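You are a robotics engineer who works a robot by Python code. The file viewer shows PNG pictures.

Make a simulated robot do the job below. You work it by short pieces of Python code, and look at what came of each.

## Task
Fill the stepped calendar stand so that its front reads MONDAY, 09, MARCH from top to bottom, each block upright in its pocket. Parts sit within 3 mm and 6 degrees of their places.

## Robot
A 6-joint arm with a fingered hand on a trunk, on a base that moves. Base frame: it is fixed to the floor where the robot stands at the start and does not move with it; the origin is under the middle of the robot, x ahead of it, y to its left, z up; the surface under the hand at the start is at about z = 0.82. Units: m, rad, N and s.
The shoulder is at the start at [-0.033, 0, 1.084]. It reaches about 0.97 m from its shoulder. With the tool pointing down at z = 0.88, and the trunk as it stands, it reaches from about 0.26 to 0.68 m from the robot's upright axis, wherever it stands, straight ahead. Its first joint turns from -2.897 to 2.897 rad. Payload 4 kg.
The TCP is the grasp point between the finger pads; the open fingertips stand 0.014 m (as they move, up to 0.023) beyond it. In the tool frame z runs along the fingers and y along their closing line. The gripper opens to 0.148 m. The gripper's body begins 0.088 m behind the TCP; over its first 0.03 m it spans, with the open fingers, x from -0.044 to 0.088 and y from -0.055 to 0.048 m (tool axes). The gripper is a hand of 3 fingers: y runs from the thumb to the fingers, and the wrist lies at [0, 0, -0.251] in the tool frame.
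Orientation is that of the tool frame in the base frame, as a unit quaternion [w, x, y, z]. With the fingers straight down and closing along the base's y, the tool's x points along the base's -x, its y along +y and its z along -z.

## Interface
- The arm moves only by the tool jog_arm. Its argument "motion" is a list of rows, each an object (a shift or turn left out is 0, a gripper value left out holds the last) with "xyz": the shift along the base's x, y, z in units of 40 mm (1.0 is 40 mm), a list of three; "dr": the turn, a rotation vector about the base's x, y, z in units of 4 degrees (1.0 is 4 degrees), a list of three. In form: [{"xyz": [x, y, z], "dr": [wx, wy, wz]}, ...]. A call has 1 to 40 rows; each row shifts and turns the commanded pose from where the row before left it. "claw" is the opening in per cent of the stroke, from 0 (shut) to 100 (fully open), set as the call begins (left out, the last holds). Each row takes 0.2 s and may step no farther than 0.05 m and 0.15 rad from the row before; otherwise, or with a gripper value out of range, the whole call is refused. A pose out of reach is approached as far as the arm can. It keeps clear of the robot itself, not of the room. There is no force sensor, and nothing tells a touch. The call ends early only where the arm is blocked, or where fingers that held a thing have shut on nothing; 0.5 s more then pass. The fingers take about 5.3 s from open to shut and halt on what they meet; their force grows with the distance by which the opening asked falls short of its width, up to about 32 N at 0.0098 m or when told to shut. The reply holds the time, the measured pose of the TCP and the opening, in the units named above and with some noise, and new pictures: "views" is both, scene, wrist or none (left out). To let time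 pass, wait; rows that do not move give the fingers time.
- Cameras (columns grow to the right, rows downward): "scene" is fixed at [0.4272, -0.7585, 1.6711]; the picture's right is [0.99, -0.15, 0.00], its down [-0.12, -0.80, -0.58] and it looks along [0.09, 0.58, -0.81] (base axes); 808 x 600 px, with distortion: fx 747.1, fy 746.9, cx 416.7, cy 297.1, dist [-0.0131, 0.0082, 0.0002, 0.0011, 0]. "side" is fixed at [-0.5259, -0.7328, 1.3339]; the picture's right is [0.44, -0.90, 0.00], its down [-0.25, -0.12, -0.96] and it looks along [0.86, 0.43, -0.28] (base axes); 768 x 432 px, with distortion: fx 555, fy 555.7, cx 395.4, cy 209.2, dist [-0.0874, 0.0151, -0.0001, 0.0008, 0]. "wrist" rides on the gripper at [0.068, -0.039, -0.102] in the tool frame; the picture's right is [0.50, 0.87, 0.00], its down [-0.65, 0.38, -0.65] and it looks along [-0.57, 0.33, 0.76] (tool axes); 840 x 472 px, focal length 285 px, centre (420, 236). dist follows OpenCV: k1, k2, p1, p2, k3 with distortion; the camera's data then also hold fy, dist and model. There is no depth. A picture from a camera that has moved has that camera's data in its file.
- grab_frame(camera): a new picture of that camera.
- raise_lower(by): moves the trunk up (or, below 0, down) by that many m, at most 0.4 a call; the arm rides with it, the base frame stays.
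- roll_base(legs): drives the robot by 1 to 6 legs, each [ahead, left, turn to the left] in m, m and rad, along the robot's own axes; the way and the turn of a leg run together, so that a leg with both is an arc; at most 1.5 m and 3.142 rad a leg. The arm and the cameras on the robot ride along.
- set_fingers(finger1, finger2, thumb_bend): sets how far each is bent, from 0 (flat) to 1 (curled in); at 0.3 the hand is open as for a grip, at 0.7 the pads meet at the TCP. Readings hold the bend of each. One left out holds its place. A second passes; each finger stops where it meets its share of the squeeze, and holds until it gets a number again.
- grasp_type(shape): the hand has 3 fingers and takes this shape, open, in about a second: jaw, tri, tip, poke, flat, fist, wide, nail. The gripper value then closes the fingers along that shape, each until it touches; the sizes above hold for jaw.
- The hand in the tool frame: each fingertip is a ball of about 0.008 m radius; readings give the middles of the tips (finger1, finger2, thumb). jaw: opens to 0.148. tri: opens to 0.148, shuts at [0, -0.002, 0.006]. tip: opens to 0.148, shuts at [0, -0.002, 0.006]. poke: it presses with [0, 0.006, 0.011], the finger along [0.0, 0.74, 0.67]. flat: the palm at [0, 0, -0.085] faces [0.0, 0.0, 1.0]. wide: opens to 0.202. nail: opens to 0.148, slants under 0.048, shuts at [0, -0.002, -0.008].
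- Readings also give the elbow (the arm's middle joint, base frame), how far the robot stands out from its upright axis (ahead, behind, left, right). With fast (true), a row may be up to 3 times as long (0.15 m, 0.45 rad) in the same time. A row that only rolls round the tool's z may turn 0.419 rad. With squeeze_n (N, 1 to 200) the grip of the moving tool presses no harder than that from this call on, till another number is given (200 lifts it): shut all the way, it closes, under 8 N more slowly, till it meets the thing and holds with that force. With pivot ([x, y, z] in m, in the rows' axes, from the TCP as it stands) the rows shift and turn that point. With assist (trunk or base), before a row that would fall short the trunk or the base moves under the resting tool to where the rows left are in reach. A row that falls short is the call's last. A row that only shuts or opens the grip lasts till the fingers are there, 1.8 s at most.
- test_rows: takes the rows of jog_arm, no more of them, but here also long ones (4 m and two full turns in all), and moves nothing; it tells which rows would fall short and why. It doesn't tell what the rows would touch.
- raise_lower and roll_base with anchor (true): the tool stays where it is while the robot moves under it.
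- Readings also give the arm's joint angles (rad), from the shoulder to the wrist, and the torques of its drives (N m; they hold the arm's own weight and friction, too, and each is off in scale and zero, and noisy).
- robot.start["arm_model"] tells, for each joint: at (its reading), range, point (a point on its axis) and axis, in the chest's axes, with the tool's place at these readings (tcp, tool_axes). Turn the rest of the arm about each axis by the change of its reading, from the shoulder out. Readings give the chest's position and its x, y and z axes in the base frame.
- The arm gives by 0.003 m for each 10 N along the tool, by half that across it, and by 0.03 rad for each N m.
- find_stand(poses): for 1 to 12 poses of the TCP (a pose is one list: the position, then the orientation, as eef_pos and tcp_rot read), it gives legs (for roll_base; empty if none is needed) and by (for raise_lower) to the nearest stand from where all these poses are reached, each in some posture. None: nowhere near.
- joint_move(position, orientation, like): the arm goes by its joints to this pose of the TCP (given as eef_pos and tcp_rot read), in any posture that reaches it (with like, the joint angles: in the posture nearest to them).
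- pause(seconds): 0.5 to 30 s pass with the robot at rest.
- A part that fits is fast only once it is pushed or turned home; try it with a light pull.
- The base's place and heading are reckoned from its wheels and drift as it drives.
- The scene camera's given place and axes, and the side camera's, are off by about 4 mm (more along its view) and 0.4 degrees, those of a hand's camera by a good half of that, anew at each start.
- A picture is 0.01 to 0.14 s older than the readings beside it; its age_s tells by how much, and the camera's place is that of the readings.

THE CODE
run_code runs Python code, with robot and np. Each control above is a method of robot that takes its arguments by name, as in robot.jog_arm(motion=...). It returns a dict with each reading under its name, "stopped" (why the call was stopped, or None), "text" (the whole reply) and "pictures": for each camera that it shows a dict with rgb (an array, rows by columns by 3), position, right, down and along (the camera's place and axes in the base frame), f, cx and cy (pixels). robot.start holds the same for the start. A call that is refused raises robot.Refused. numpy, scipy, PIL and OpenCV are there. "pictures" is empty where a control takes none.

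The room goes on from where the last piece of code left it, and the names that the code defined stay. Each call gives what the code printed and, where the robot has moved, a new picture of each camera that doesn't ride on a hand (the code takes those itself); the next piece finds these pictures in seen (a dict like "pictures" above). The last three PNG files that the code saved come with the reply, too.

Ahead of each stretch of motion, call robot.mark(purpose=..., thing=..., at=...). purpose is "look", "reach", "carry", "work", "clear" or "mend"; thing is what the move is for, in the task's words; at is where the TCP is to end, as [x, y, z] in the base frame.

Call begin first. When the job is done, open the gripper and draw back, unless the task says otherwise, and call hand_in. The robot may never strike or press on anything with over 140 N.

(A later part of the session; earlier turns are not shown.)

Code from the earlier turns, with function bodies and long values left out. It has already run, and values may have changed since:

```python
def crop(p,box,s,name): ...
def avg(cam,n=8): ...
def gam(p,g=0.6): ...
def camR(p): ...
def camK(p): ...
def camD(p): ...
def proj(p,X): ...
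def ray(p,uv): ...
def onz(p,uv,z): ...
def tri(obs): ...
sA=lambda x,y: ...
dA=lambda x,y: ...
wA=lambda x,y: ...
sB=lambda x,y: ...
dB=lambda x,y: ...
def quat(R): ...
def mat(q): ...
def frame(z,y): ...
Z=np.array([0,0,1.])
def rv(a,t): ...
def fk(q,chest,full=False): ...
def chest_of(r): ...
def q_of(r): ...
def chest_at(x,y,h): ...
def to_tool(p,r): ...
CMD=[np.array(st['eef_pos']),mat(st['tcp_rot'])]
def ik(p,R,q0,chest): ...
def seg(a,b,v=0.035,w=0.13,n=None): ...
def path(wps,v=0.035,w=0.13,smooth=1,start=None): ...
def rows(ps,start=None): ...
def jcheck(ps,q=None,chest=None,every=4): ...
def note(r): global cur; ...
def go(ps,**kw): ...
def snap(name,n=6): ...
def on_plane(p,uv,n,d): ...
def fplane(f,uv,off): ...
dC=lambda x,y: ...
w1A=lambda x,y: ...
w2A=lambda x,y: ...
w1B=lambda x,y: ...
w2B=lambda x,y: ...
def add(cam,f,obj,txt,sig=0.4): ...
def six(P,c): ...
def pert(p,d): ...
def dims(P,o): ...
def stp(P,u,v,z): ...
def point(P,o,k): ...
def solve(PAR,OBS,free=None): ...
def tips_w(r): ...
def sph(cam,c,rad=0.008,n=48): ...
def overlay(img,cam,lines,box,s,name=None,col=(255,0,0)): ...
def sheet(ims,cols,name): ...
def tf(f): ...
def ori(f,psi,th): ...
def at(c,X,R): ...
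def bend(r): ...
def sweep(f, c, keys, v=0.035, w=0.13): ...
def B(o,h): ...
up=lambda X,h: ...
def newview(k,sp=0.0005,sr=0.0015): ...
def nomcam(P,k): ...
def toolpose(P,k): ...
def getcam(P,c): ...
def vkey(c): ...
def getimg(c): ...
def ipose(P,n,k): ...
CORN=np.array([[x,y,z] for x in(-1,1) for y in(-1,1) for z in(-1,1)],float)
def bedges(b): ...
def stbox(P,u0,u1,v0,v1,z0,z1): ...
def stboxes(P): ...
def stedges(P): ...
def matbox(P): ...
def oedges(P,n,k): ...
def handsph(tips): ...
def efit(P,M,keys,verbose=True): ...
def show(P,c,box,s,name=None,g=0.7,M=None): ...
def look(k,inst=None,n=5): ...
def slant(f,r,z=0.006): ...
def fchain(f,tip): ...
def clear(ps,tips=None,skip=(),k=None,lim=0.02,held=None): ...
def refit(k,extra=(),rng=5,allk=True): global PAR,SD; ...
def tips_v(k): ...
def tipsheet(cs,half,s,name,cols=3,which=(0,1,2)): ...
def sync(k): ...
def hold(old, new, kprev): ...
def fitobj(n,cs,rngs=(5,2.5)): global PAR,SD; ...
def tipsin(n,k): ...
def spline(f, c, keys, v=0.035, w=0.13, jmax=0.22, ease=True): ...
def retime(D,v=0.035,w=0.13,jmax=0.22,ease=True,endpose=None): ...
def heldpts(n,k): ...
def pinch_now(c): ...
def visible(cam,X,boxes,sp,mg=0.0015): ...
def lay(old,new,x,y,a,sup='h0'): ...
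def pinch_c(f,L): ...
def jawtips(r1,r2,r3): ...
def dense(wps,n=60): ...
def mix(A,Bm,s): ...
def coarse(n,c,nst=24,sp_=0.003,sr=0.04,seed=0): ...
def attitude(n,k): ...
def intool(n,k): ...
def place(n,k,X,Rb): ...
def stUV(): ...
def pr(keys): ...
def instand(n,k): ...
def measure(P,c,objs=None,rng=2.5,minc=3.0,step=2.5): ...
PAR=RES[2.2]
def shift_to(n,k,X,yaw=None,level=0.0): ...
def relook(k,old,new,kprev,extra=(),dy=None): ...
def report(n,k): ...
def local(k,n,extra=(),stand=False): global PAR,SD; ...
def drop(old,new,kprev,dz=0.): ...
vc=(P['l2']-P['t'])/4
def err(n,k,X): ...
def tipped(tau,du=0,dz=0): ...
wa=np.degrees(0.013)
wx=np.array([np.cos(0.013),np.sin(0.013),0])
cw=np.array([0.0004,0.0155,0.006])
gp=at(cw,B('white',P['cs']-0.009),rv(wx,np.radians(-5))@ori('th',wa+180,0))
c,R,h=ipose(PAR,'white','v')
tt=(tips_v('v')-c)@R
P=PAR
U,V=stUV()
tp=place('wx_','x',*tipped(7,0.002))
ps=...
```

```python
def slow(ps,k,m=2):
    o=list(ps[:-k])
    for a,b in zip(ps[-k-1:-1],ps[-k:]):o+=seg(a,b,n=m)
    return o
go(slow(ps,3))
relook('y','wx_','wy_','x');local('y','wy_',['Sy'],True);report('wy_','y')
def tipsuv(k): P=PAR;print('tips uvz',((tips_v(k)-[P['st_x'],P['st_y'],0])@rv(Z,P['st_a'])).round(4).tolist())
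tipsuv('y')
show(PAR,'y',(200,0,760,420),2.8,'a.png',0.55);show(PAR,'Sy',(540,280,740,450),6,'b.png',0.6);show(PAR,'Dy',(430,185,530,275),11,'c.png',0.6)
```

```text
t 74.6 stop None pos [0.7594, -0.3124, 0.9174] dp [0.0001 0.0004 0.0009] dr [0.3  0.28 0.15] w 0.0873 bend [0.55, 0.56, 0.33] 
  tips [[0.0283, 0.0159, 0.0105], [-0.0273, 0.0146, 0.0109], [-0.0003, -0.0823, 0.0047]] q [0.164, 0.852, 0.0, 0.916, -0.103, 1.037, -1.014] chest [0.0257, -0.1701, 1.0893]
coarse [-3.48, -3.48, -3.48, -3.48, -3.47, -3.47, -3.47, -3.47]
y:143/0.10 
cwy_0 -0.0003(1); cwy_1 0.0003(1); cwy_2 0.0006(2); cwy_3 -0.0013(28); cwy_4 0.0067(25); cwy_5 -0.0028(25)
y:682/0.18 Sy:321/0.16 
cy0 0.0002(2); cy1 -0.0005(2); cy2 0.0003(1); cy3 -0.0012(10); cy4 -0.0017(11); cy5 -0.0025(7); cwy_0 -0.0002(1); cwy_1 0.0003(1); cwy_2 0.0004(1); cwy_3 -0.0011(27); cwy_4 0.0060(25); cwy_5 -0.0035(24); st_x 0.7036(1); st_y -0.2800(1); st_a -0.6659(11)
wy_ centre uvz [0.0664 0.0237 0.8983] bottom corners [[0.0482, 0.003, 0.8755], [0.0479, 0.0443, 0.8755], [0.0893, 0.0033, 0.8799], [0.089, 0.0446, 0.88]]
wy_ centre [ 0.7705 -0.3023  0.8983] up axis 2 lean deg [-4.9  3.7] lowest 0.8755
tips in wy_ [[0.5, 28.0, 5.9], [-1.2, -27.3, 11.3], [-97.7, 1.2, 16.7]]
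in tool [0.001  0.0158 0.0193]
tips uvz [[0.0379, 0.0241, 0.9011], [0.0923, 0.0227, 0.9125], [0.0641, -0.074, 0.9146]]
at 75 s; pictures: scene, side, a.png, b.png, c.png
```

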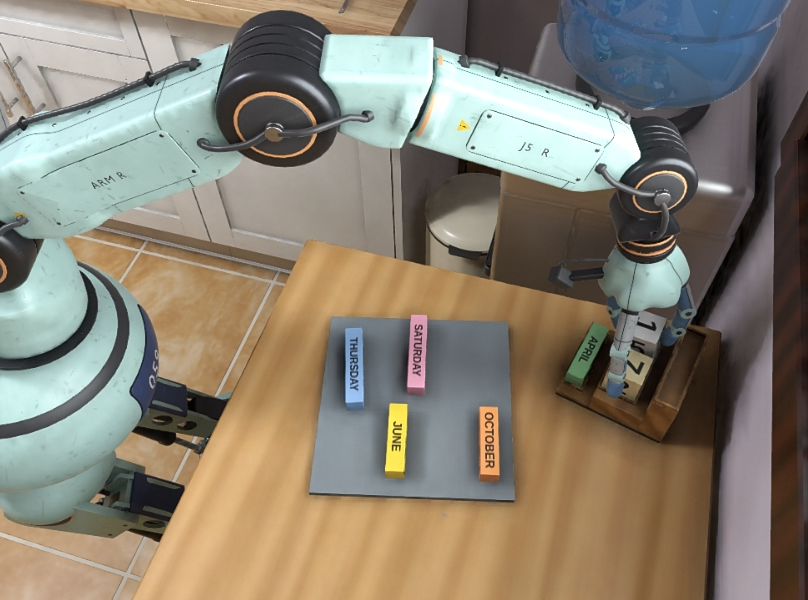

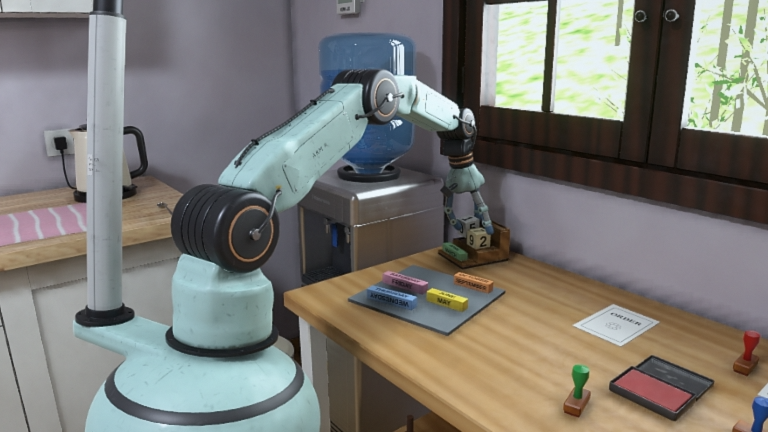

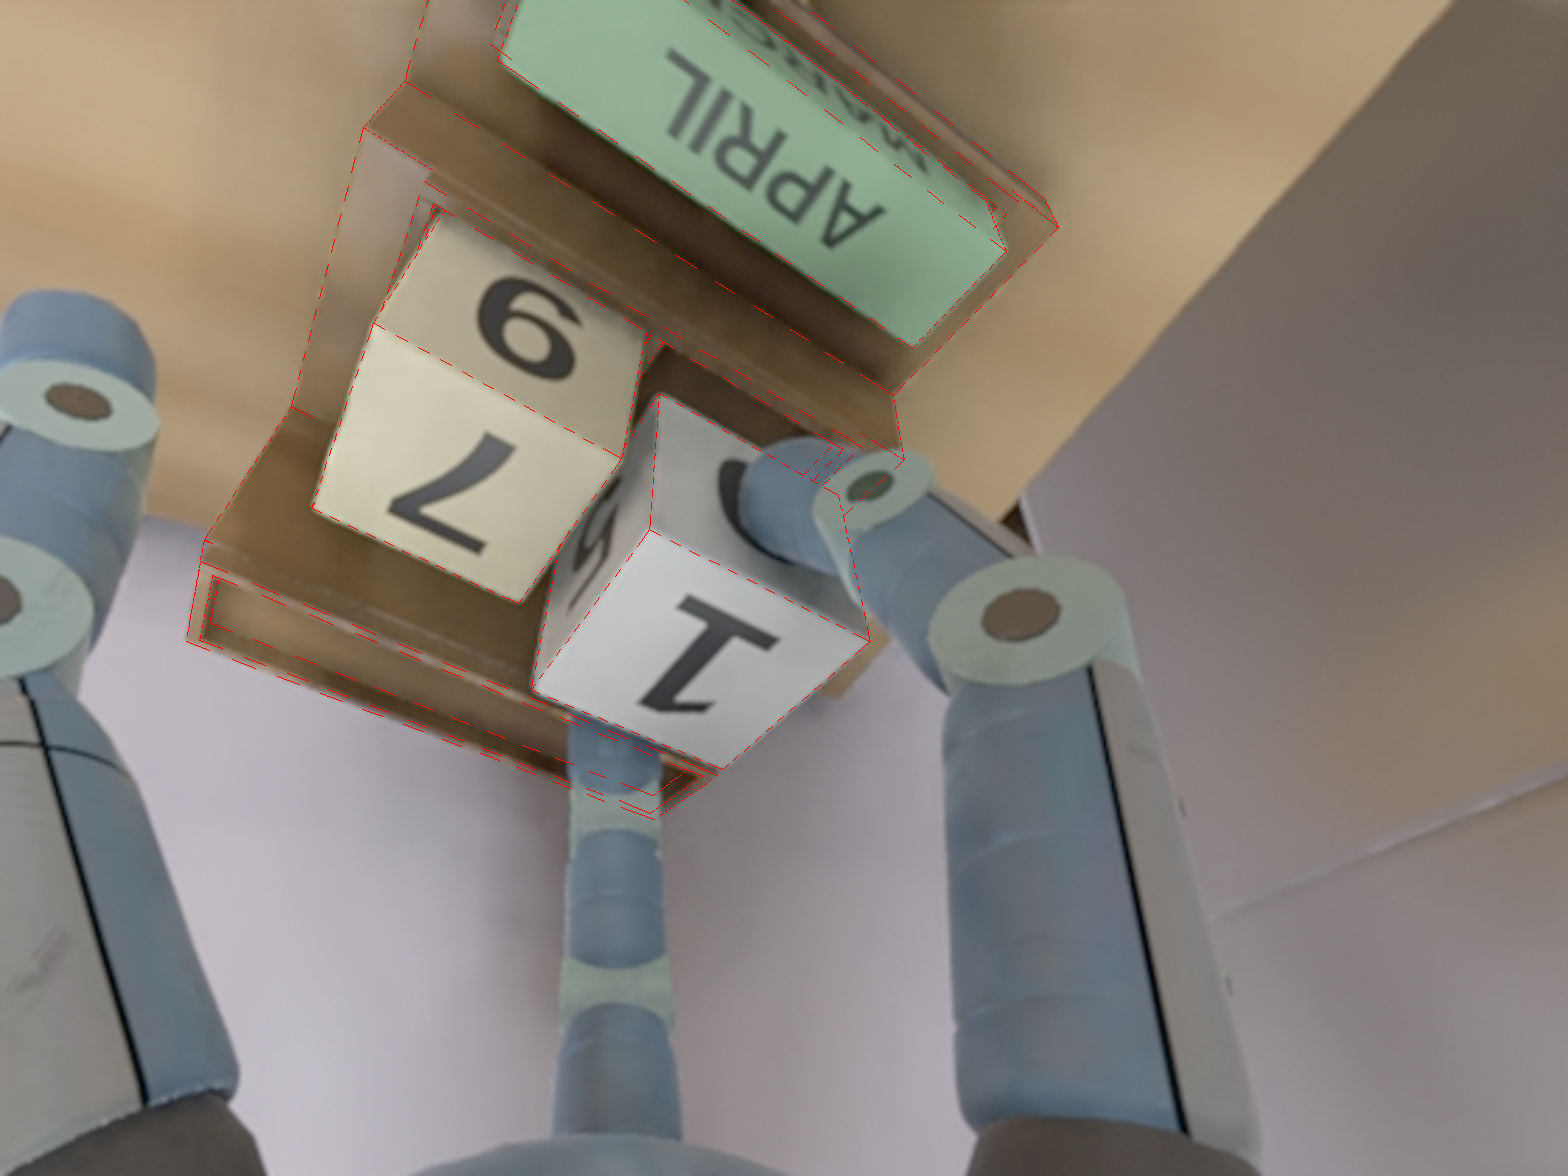

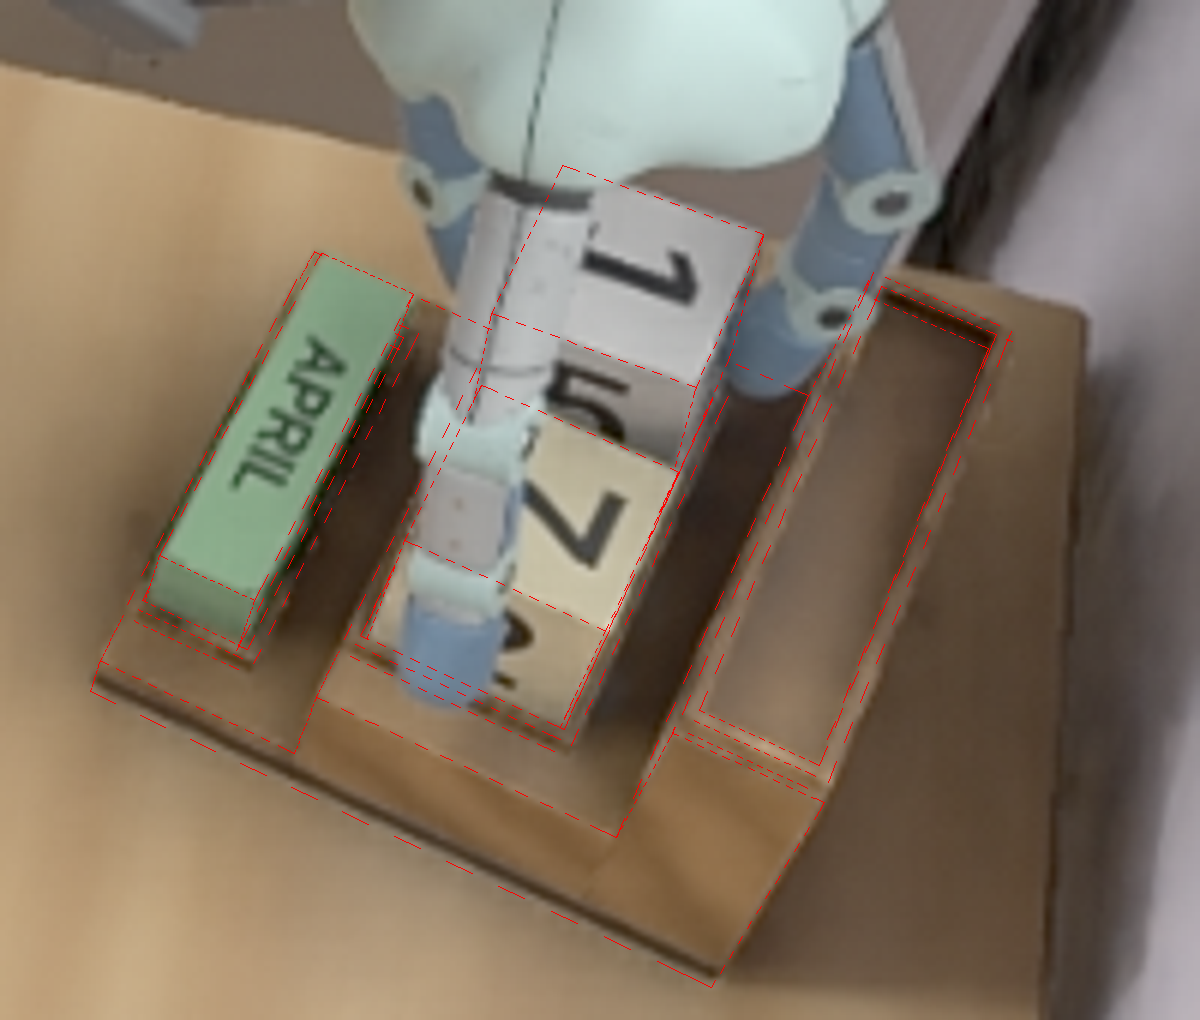

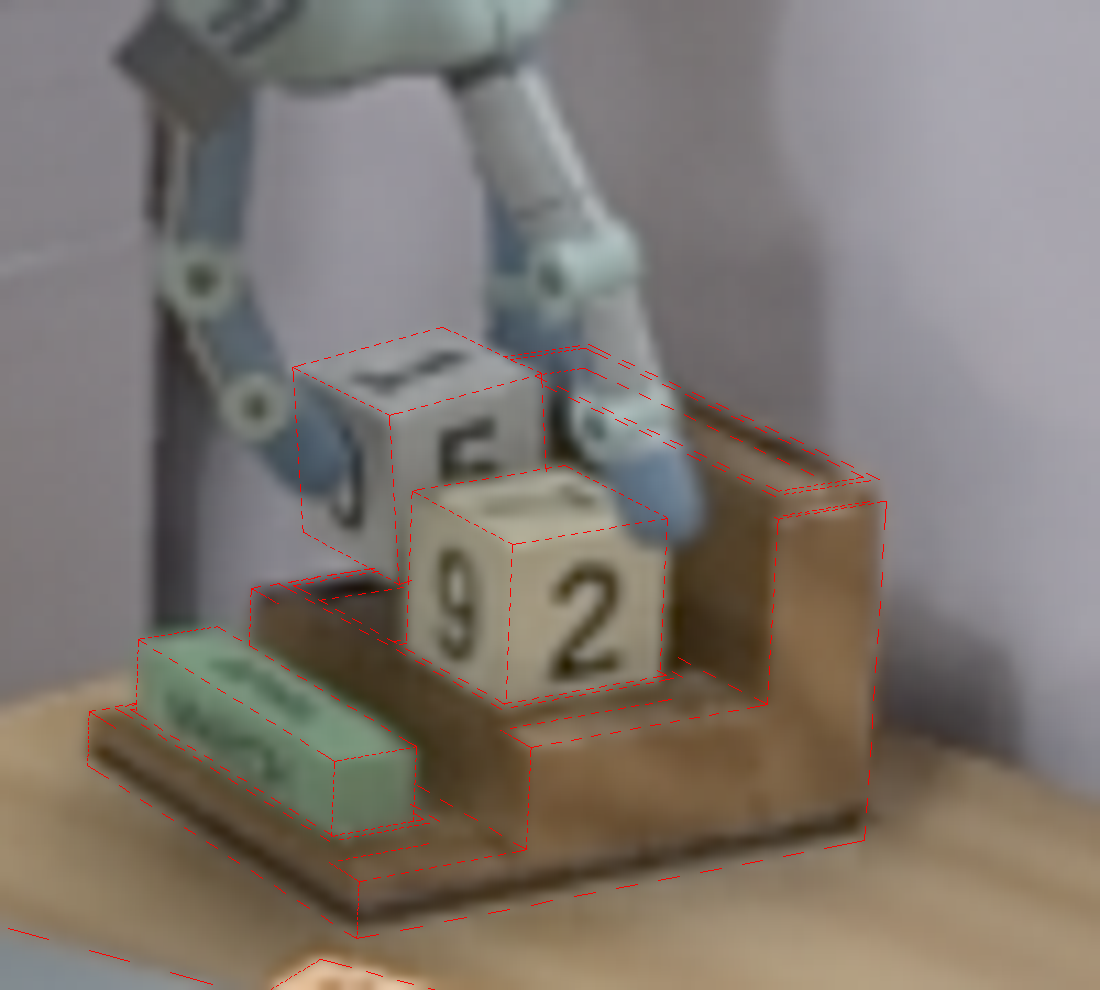

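```python
def frontedge(n,k):
    P=PAR;c,R,h=ipose(P,n,k);C=(c+(CORN*h)@R.T-[P['st_x'],P['st_y'],0])@rv(Z,P['st_a']);C=C[np.argsort(C[:,2])[:4]];F=C[np.argsort(C[:,0])[:2]];F=F[np.argsort(F[:,1])];print('front edge',F.round(4).tolist());return F.mean(0),np.arctan2(-(F[1,0]-F[0,0]),F[1,1]-F[0,1])
def nudge(k,d,v=0.003):
    sync(k);U,V=stUV();return go(path([(CMD[0]+U*d[0]+V*d[1]+Z*d[2],CMD[1],v)],smooth=0))
P=PAR;F,a=frontedge('wy_','y')
nudge('y',np.array([0.0484,vc-0.0001,P['h2']+0.0072])-F)
relook('z','wy_','wz_','y');local('z','wz_',['Sz'],True);report('wz_','z');tipsuv('z');F,a=frontedge('wz_','z')
if abs(F[1]-vc)<0.0006 and 0.0476<F[0]<0.0492:
    nudge('z',np.array([(0.0482-F[0])*0.5,(vc-F[1])*0.5,P['h2']+0.0012-F[2]]),0.002)
    relook('A','wz_','wA_','z');local('A','wA_',['SA'],True);report('wA_','A');tipsuv('A');F,a=frontedge('wA_','A')
    show(PAR,'A',(300,60,600,330),4,'a.png',0.55);show(PAR,'SA',(590,290,730,420),8,'b.png',0.6)
```

```text
front edge [[0.0482, 0.003, 0.8755], [0.0479, 0.0443, 0.8755]]
t 75.9 stop None pos [0.7589, -0.3127, 0.9077] dp [0.0005 0.0006 0.0008] dr [ 0.33 -0.   -0.11] w 0.0873 bend [0.55, 0.56, 0.33] 
  tips [[0.0283, 0.0159, 0.0105], [-0.0273, 0.0146, 0.0109], [-0.0003, -0.0823, 0.0047]] q [0.166, 0.862, 0.0, 0.929, -0.105, 1.016, -1.014] chest [0.0257, -0.1701, 1.0893]
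coarse [-3.5, -3.5, -3.5, -3.5, -3.5, -3.5, -3.5, -3.5]
z:143/0.09 
cwz_0 -0.0005(1); cwz_1 0.0005(1); cwz_2 0.0008(2); cwz_3 -0.0022(39); cwz_4 0.0048(25); cwz_5 -0.0005(25)
z:690/0.19 Sz:321/0.16 
cz0 -0.0003(1); cz1 -0.0001(1); cz2 -0.0006(1); cz3 -0.0023(9); cz4 -0.0024(11); cz5 -0.0039(7); cwz_0 -0.0004(1); cwz_1 0.0004(1); cwz_2 0.0007(1); cwz_3 0.0004(30); cwz_4 0.0045(25); cwz_5 -0.0011(25); st_x 0.7039(1); st_y -0.2799(1); st_a -0.6689(11)
wz_ centre uvz [0.0666 0.0226 0.8881] bottom corners [[0.0484, 0.0018, 0.8653], [0.048, 0.0432, 0.8654], [0.0895, 0.0022, 0.8697], [0.0891, 0.0435, 0.8698]]
wz_ centre [ 0.7701 -0.3034  0.8881] up axis 2 lean deg [-4.9  3.6] lowest 0.8653
tips in wz_ [[0.5, 28.1, 6.0], [-1.3, -27.2, 11.5], [-97.8, 1.3, 16.9]]
in tool [0.001  0.0158 0.0194]
tips uvz [[0.038, 0.0228, 0.891], [0.0924, 0.0215, 0.9024], [0.0643, -0.0753, 0.9044]]
front edge [[0.0484, 0.0018, 0.8653], [0.048, 0.0432, 0.8654]]
t 77.0 stop None pos [0.7599, -0.313, 0.9004] dp [ 0.0018  0.0003 -0.0005] dr [ 0.18  0.1  -0.06] w 0.0873 bend [0.55, 0.56, 0.33] 
  tips [[0.0283, 0.0159, 0.0105], [-0.0273, 0.0146, 0.0109], [-0.0003, -0.0823, 0.0047]] q [0.164, 0.873, 0.0, 0.93, -0.105, 1.004, -1.011] chest [0.0256, -0.1701, 1.0893]
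coarse [-3.28, -3.28, -3.28, -3.28, -3.28, -3.28, -3.28, -3.27]
A:129/0.09 
cwA_0 -0.0002(3); cwA_1 0.0002(2); cwA_2 0.0004(3); cwA_3 0.0044(45); cwA_4 0.0083(52); cwA_5 -0.0015(27)
A:680/0.19 SA:314/0.16 
cA0 0.0003(1); cA1 -0.0009(1); cA2 0.0001(1); cA3 -0.0001(9); cA4 -0.0015(10); cA5 -0.0033(7); cwA_0 -0.0000(2); cwA_1 0.0001(1); cwA_2 0.0003(2); cwA_3 0.0062(39); cwA_4 0.0098(44); cwA_5 -0.0026(25); st_x 0.7037(1); st_y -0.2800(1); st_a -0.6677(10)
wA_ centre uvz [0.0668 0.0237 0.8807] bottom corners [[0.0484, 0.0442, 0.8579], [0.0488, 0.0029, 0.8579], [0.0895, 0.0446, 0.8625], [0.0898, 0.0033, 0.8625]]
wA_ centre [ 0.7709 -0.3027  0.8807] up axis 2 lean deg [-5.   3.9] lowest 0.8579
tips in wA_ [[0.5, 28.1, 5.9], [-1.3, -27.2, 11.2], [-97.8, 1.4, 16.4]]
in tool [0.0009 0.0158 0.0192]
tips uvz [[0.0382, 0.024, 0.8835], [0.0926, 0.0226, 0.8949], [0.0644, -0.0741, 0.8969]]
front edge [[0.0488, 0.0029, 0.8579], [0.0484, 0.0442, 0.8579]]
at 77 s; pictures: scene, side, a.png, b.png
```

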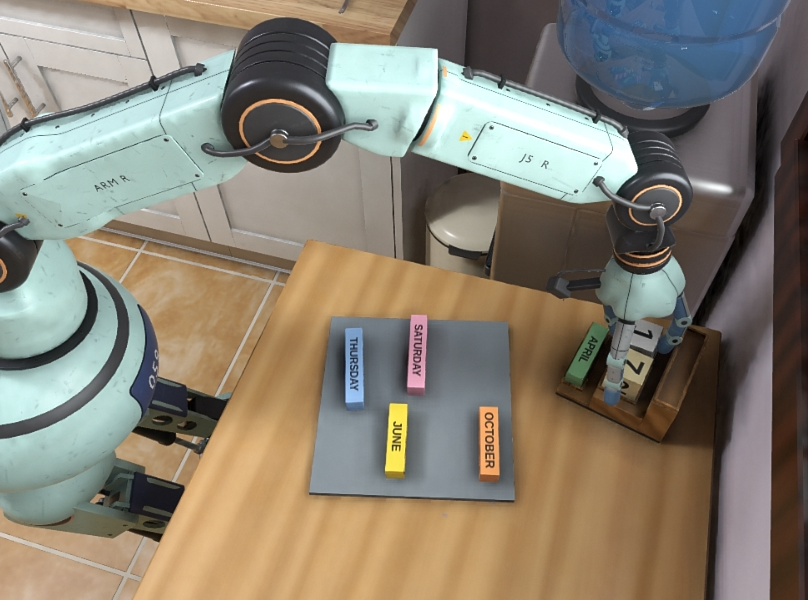

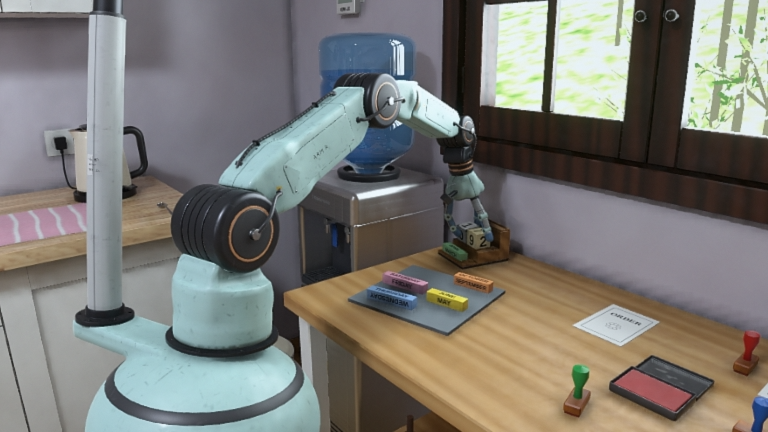

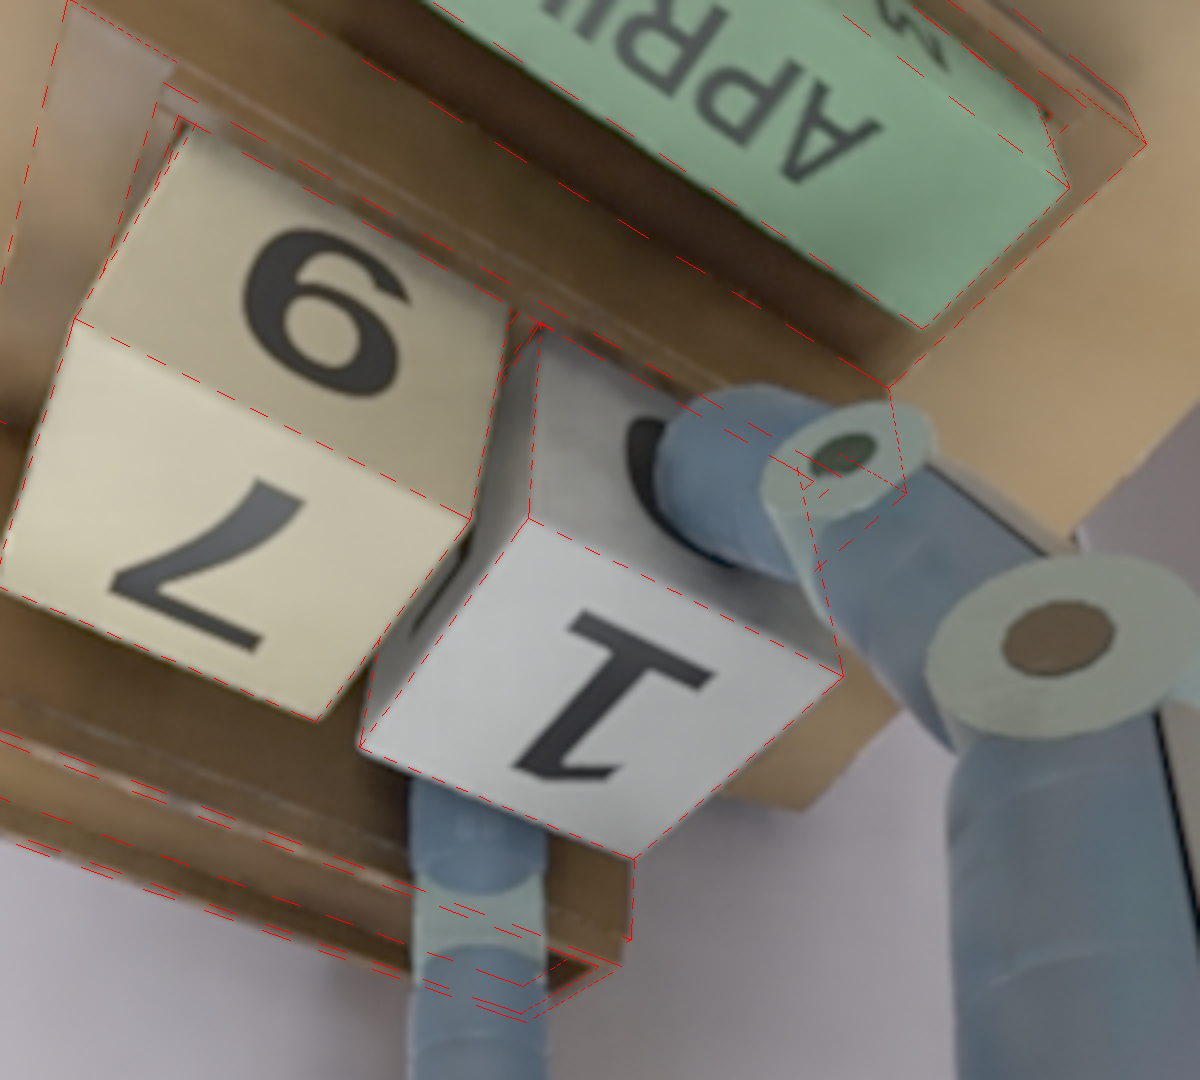

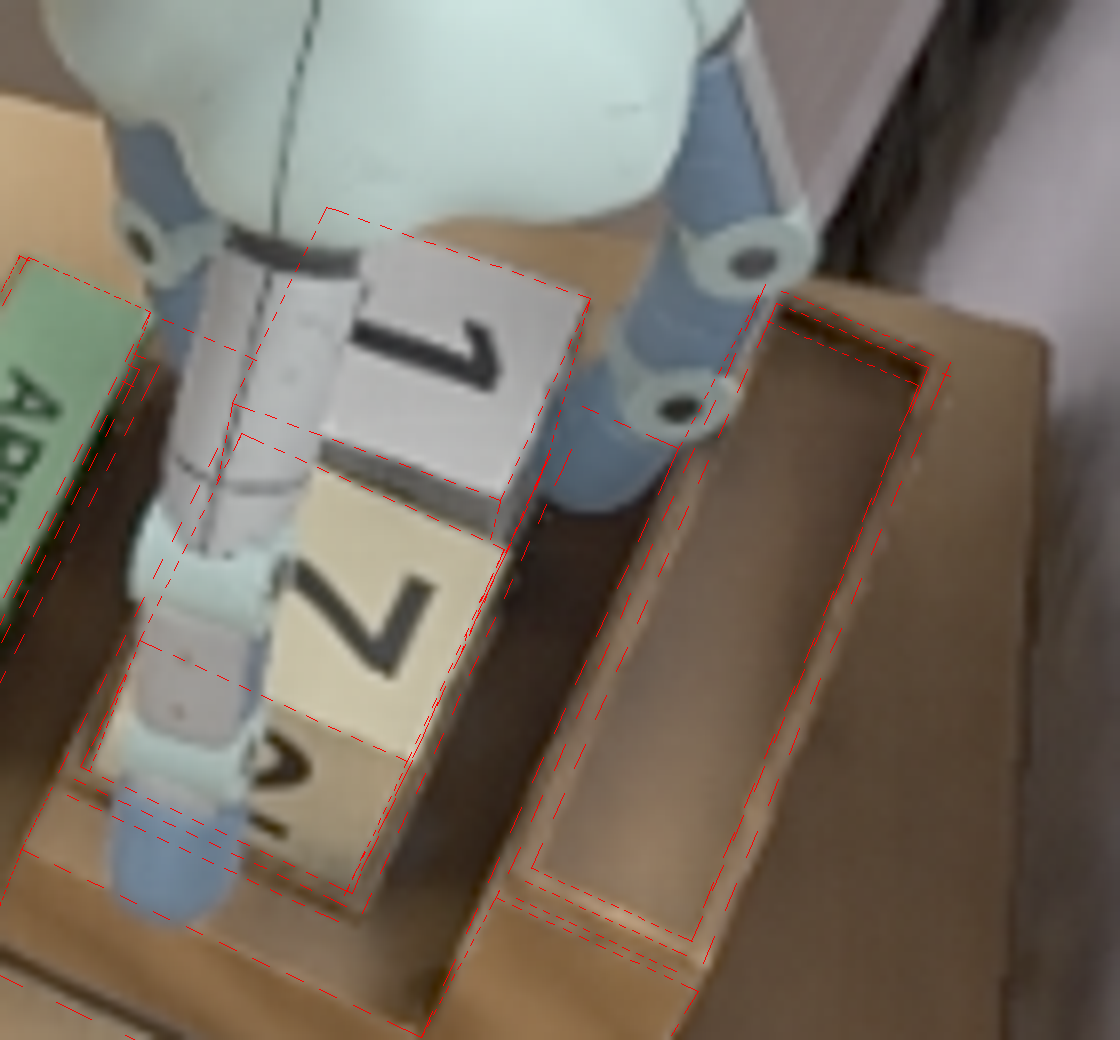

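```python
nudge('A',[-0.0015,-0.0011,0.0003],0.001)
relook('B','wA_','wB_','A');local('B','wB_',['SB'],True);report('wB_','B');tipsuv('B');F,a=frontedge('wB_','B')
```

```text
t 77.4 stop None pos [0.7581, -0.3134, 0.9014] dp [ 0.0012 -0.0006  0.0011] dr [ 0.29 -0.02 -0.03] w 0.0874 bend [0.55, 0.56, 0.33] 
  tips [[0.0283, 0.0159, 0.0105], [-0.0273, 0.0146, 0.0109], [-0.0003, -0.0823, 0.0047]] q [0.166, 0.867, 0.0, 0.939, -0.105, 0.998, -1.012] chest [0.0256, -0.1701, 1.0893]
coarse [-3.44, -3.44, -3.44, -3.44, -3.44, -3.44, -3.44, -3.44]
B:124/0.08 
cwB_0 -0.0001(3); cwB_1 0.0002(2); cwB_2 0.0004(3); cwB_3 0.0009(46); cwB_4 0.0123(52); cwB_5 0.0017(27)
B:683/0.18 SB:311/0.16 
cB0 0.0005(1); cB1 -0.0004(1); cB2 -0.0004(1); cB3 -0.0017(9); cB4 -0.0014(10); cB5 -0.0029(7); cwB_0 0.0003(2); cwB_1 -0.0000(1); cwB_2 0.0000(2); cwB_3 0.0053(40); cwB_4 0.0168(44); cwB_5 0.0004(26); st_x 0.7037(1); st_y -0.2800(1); st_a -0.6675(10)
wB_ centre uvz [0.0663 0.0226 0.881 ] bottom corners [[0.0482, 0.0019, 0.8581], [0.0479, 0.0432, 0.8582], [0.0892, 0.0022, 0.8627], [0.089, 0.0435, 0.8628]]
wB_ centre [ 0.7698 -0.3032  0.881 ] up axis 2 lean deg [-5.1  3.9] lowest 0.8581
tips in wB_ [[0.4, 28.0, 5.9], [-1.3, -27.3, 11.2], [-97.9, 1.0, 16.6]]
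in tool [0.0011 0.0159 0.0192]
tips uvz [[0.0378, 0.0228, 0.8837], [0.0922, 0.0215, 0.8951], [0.064, -0.0753, 0.8972]]
front edge [[0.0482, 0.0019, 0.8581], [0.0479, 0.0432, 0.8582]]
at 77 s; pictures: scene, side
```

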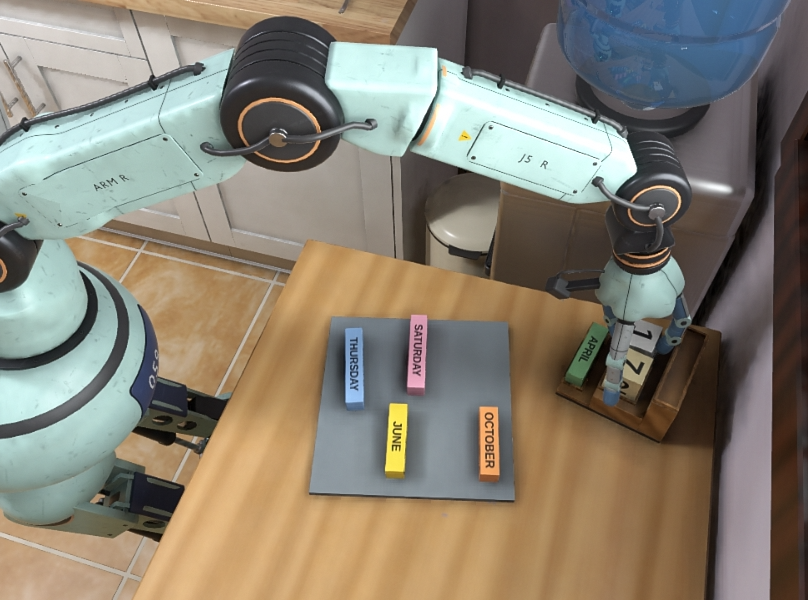

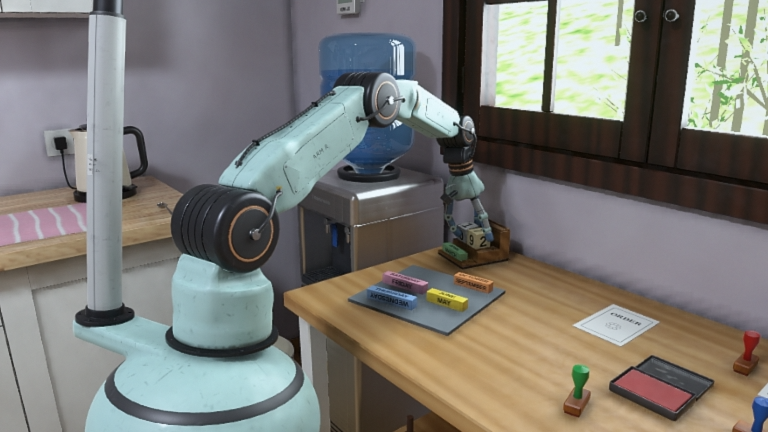

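```python
nudge('B',[-0.0008,0,0],0.001)
robot.mark(purpose='clear',thing='0 block',at=[float(x) for x in up(CMD[0],0.05)])
note(robot.set_fingers(finger1=0.56,finger2=0.56))
drop('wB_','wC','B');look('C');coarse('wC','C',sp_=0.0015,sr=0.06);local('C','wC',['SC'],True);report('wC','C');tipsuv('C')
show(PAR,'C',(300,60,600,330),4,'a.png',0.55);show(PAR,'SC',(590,290,730,420),8,'b.png',0.6)
```

```text
t 77.8 stop None pos [0.7579, -0.3128, 0.9002] dp [ 0.0008  0.0002 -0.    ] dr [ 0.32  0.01 -0.07] w 0.0874 bend [0.55, 0.56, 0.33] 
  tips [[0.0283, 0.0159, 0.0105], [-0.0273, 0.0146, 0.0109], [-0.0003, -0.0823, 0.0047]] q [0.166, 0.864, 0.0, 0.944, -0.105, 0.997, -1.011] chest [0.0257, -0.1701, 1.0893]
t 79.1 stop None pos [0.7569, -0.3127, 0.9008] dp [-0.0002  0.0003  0.0006] dr [ 0.25  0.15 -0.09] w 0.0922 bend [0.53, 0.53, 0.33] 
  tips [[0.0326, 0.0188, 0.0086], [-0.0327, 0.0192, 0.0085], [-0.0003, -0.0823, 0.0047]] q [0.166, 0.864, 0.0, 0.946, -0.105, 0.997, -1.011] chest [0.0255, -0.1701, 1.0893]
coarse [-3.45, -3.45, -3.45, -3.45, -3.45, -3.45, -3.45, -3.45]
C:683/0.20 SC:313/0.16 
cC0 0.0002(1); cC1 -0.0008(1); cC2 -0.0001(1); cC3 -0.0015(9); cC4 -0.0021(10); cC5 -0.0038(7); cwC0 -0.0000(4); cwC1 -0.0001(1); cwC2 -0.0009(3); cwC3 0.0000(38); cwC4 0.0075(46); cwC5 -0.0017(40); st_x 0.7038(1); st_y -0.2799(1); st_a -0.6684(10)
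wC centre uvz [0.0674 0.0228 0.8785] bottom corners [[0.088, 0.0434, 0.8577], [0.0467, 0.0434, 0.8579], [0.088, 0.002, 0.8579], [0.0467, 0.0021, 0.858]]
wC centre [ 0.7708 -0.3038  0.8785] up axis 2 lean deg [0.3 0.1] lowest 0.8577
tips in wC [[2.3, 35.4, 6.0], [2.6, -28.3, 20.1], [-98.8, 4.5, 18.3]]
in tool [-0.0007  0.0167  0.0221]
tips uvz [[0.032, 0.0251, 0.8847], [0.0958, 0.0255, 0.8986], [0.0629, -0.0759, 0.8972]]
at 79 s; pictures: scene, side, a.png, b.png
```

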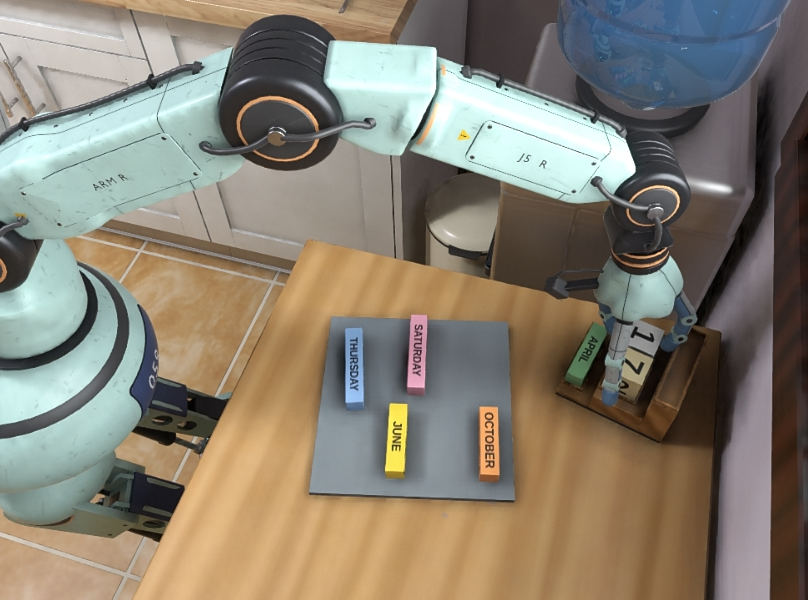

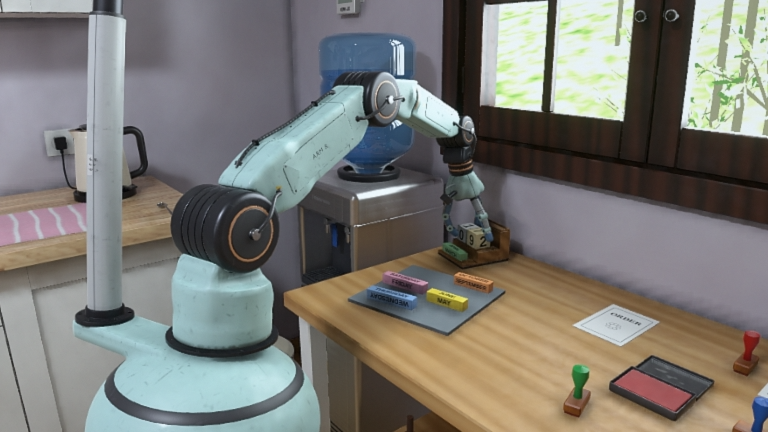

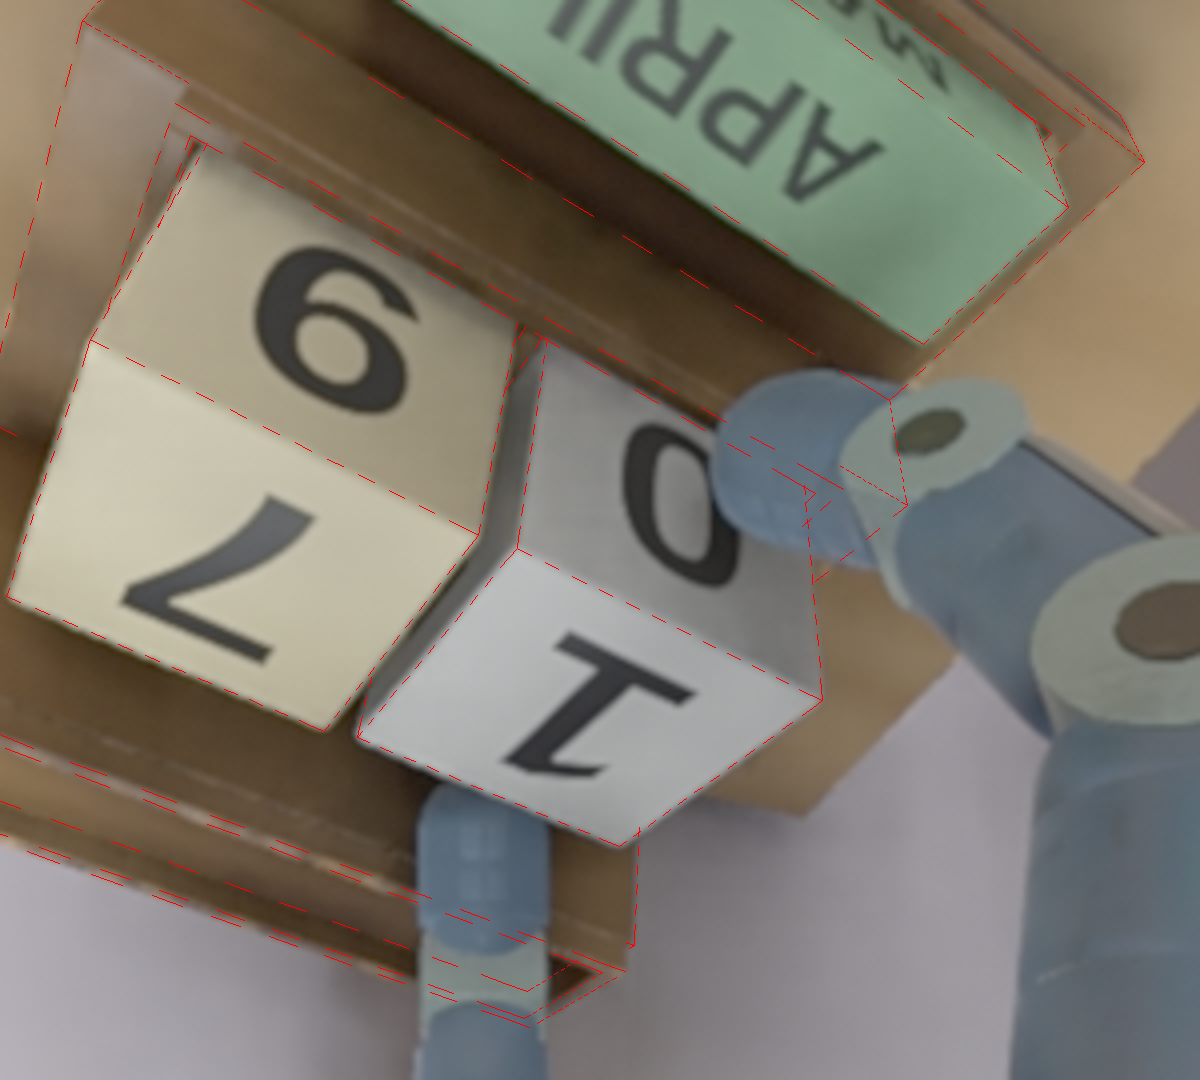

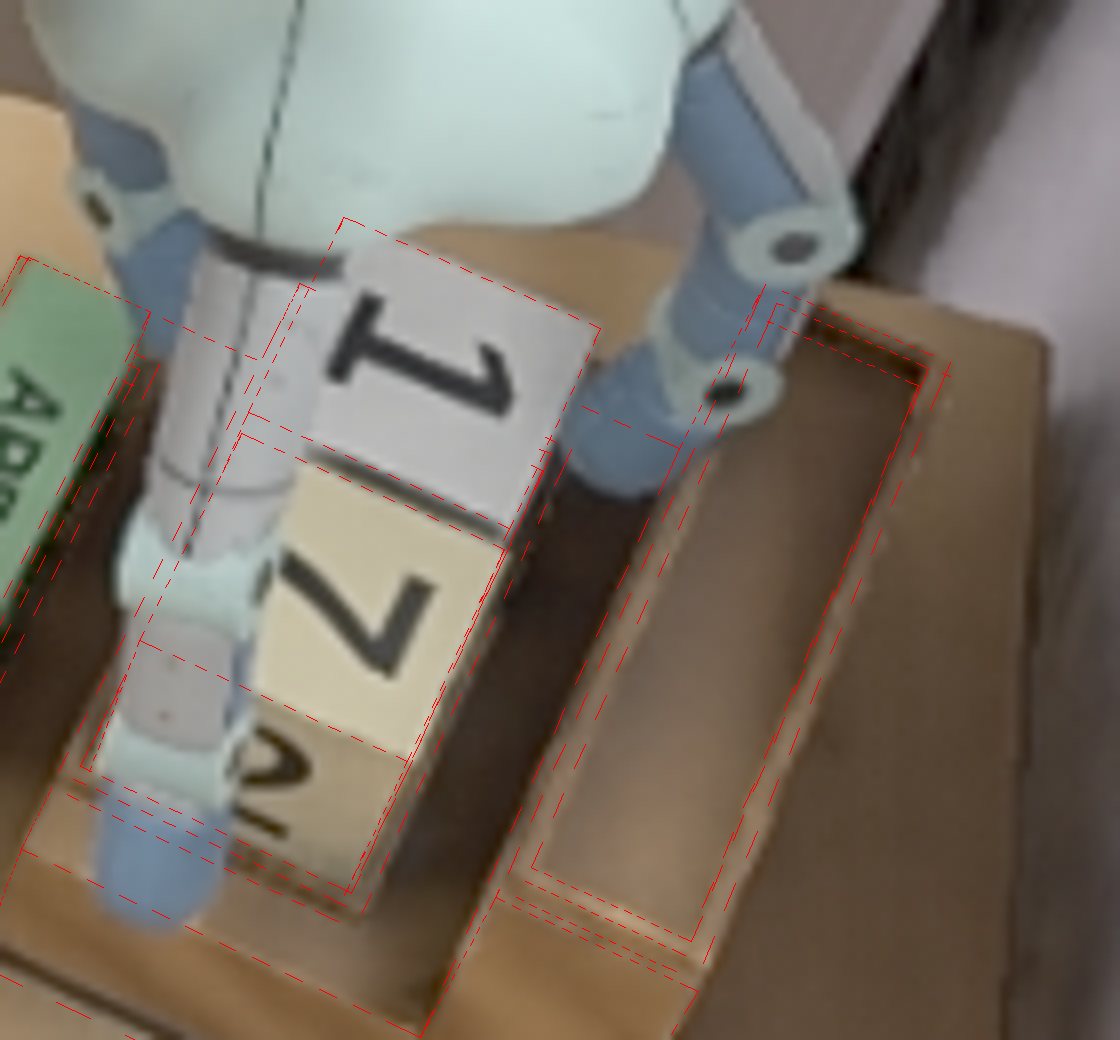

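```python
sync('C');U,V=stUV()
ps=[(CMD[0]+Z*z-U*u,CMD[1]) for z,u in[(0.006,0),(0.016,0.001),(0.031,0.003),(0.045,0.008),(0.052,0.014)]];clear(ps)
go(ps)
look('E');local('E','wC',['SE'],True);report('wC','E')
show(PAR,'E',(250,0,650,300),3.5,'a.png',0.55)
P=PAR;ba=np.degrees(P['blue_a']);cd=pinch_c('th',P['Ld'])
gp=at(cd,B('blue',0.012),ori('th',ba+180,62));hv=(up(gp[0],0.035),gp[1]);sync('E')
ps=retime(dense([at(cd,[0.60,-0.27,0.955],ori('th',205,12)),at(cd,B('blue',0.085)+[0.02,0,0],ori('th',ba+180,55)),hv]),w=0.14)
Q=jcheck(ps+[gp]);clear(ps,tips=jawtips(.079,.079,.079),lim=0.04);clear([gp],tips=jawtips(.079,.079,.079),lim=0.04)
```

```text
clear mm: {'wC': (np.float64(1.2), 'f2D', 0), 'st2': (np.float64(3.3), 'f2D', 0), 'st12': (np.float64(2.4), 'f2D', 0)}
t 80.5 stop None pos [0.7447, -0.3032, 0.9534] dp [-0.0007  0.0014  0.0011] dr [ 0.28 -0.04 -0.04] w 0.0888 bend [0.56, 0.56, 0.33] 
  tips [[0.0303, 0.0173, 0.0057], [-0.0291, 0.0169, 0.0067], [-0.0003, -0.0823, 0.0047]] q [0.157, 0.763, 0.0, 0.991, -0.105, 1.052, -1.007] chest [0.0255, -0.1701, 1.0892]
E:574/0.22 SE:341/0.15 
cE0 0.0005(2); cE1 -0.0004(2); cE2 -0.0009(1); cE3 -0.0011(11); cE4 0.0000(11); cE5 -0.0033(8); cwC0 0.0000(2); cwC1 0.0000(1); cwC2 -0.0010(2); cwC3 0.0003(48); cwC4 0.0023(61); cwC5 0.0004(45); st_x 0.7036(1); st_y -0.2799(1); st_a -0.6665(12)
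wC centre uvz [0.0675 0.0228 0.8784] bottom corners [[0.0469, 0.0435, 0.8577], [0.0469, 0.0022, 0.8577], [0.0882, 0.0435, 0.8578], [0.0882, 0.0021, 0.8578]]
wC centre [ 0.7708 -0.3037  0.8784] up axis 2 lean deg [-0.  0.] lowest 0.8577
tips in wC [[0.7, 48.5, 61.7], [0.2, -9.8, 73.2], [-98.9, 19.2, 70.8]]
in tool [-0.0041  0.0178  0.0762]
n 16 err 0.0000 margins [2.67 1.18 1.03 2.75 0.23 2.03] maxstep [0.01 0.07 0.1  0.01 0.09 0.09] end [ 0.18  0.88  1.45 -0.07  1.73 -0.08]
clear mm: {'blue': (np.float64(17.8), 'f1D', 14), 'yellow': (np.float64(32.3), 'f2D', 14), 'mat': (np.float64(35.1), 'f1D', 14)}
clear mm: {'blue': (np.float64(3.0), 'f2D', 0), 'pink': (np.float64(20.8), 'f2P', 0), 'yellow': (np.float64(3.2), 'f2M', 0), 'mat': (np.float64(0.1), 'f1D', 0), 'table': (np.float64(8.0), 'f1D', 0)}
at 81 s; pictures: scene, side, a.png
```

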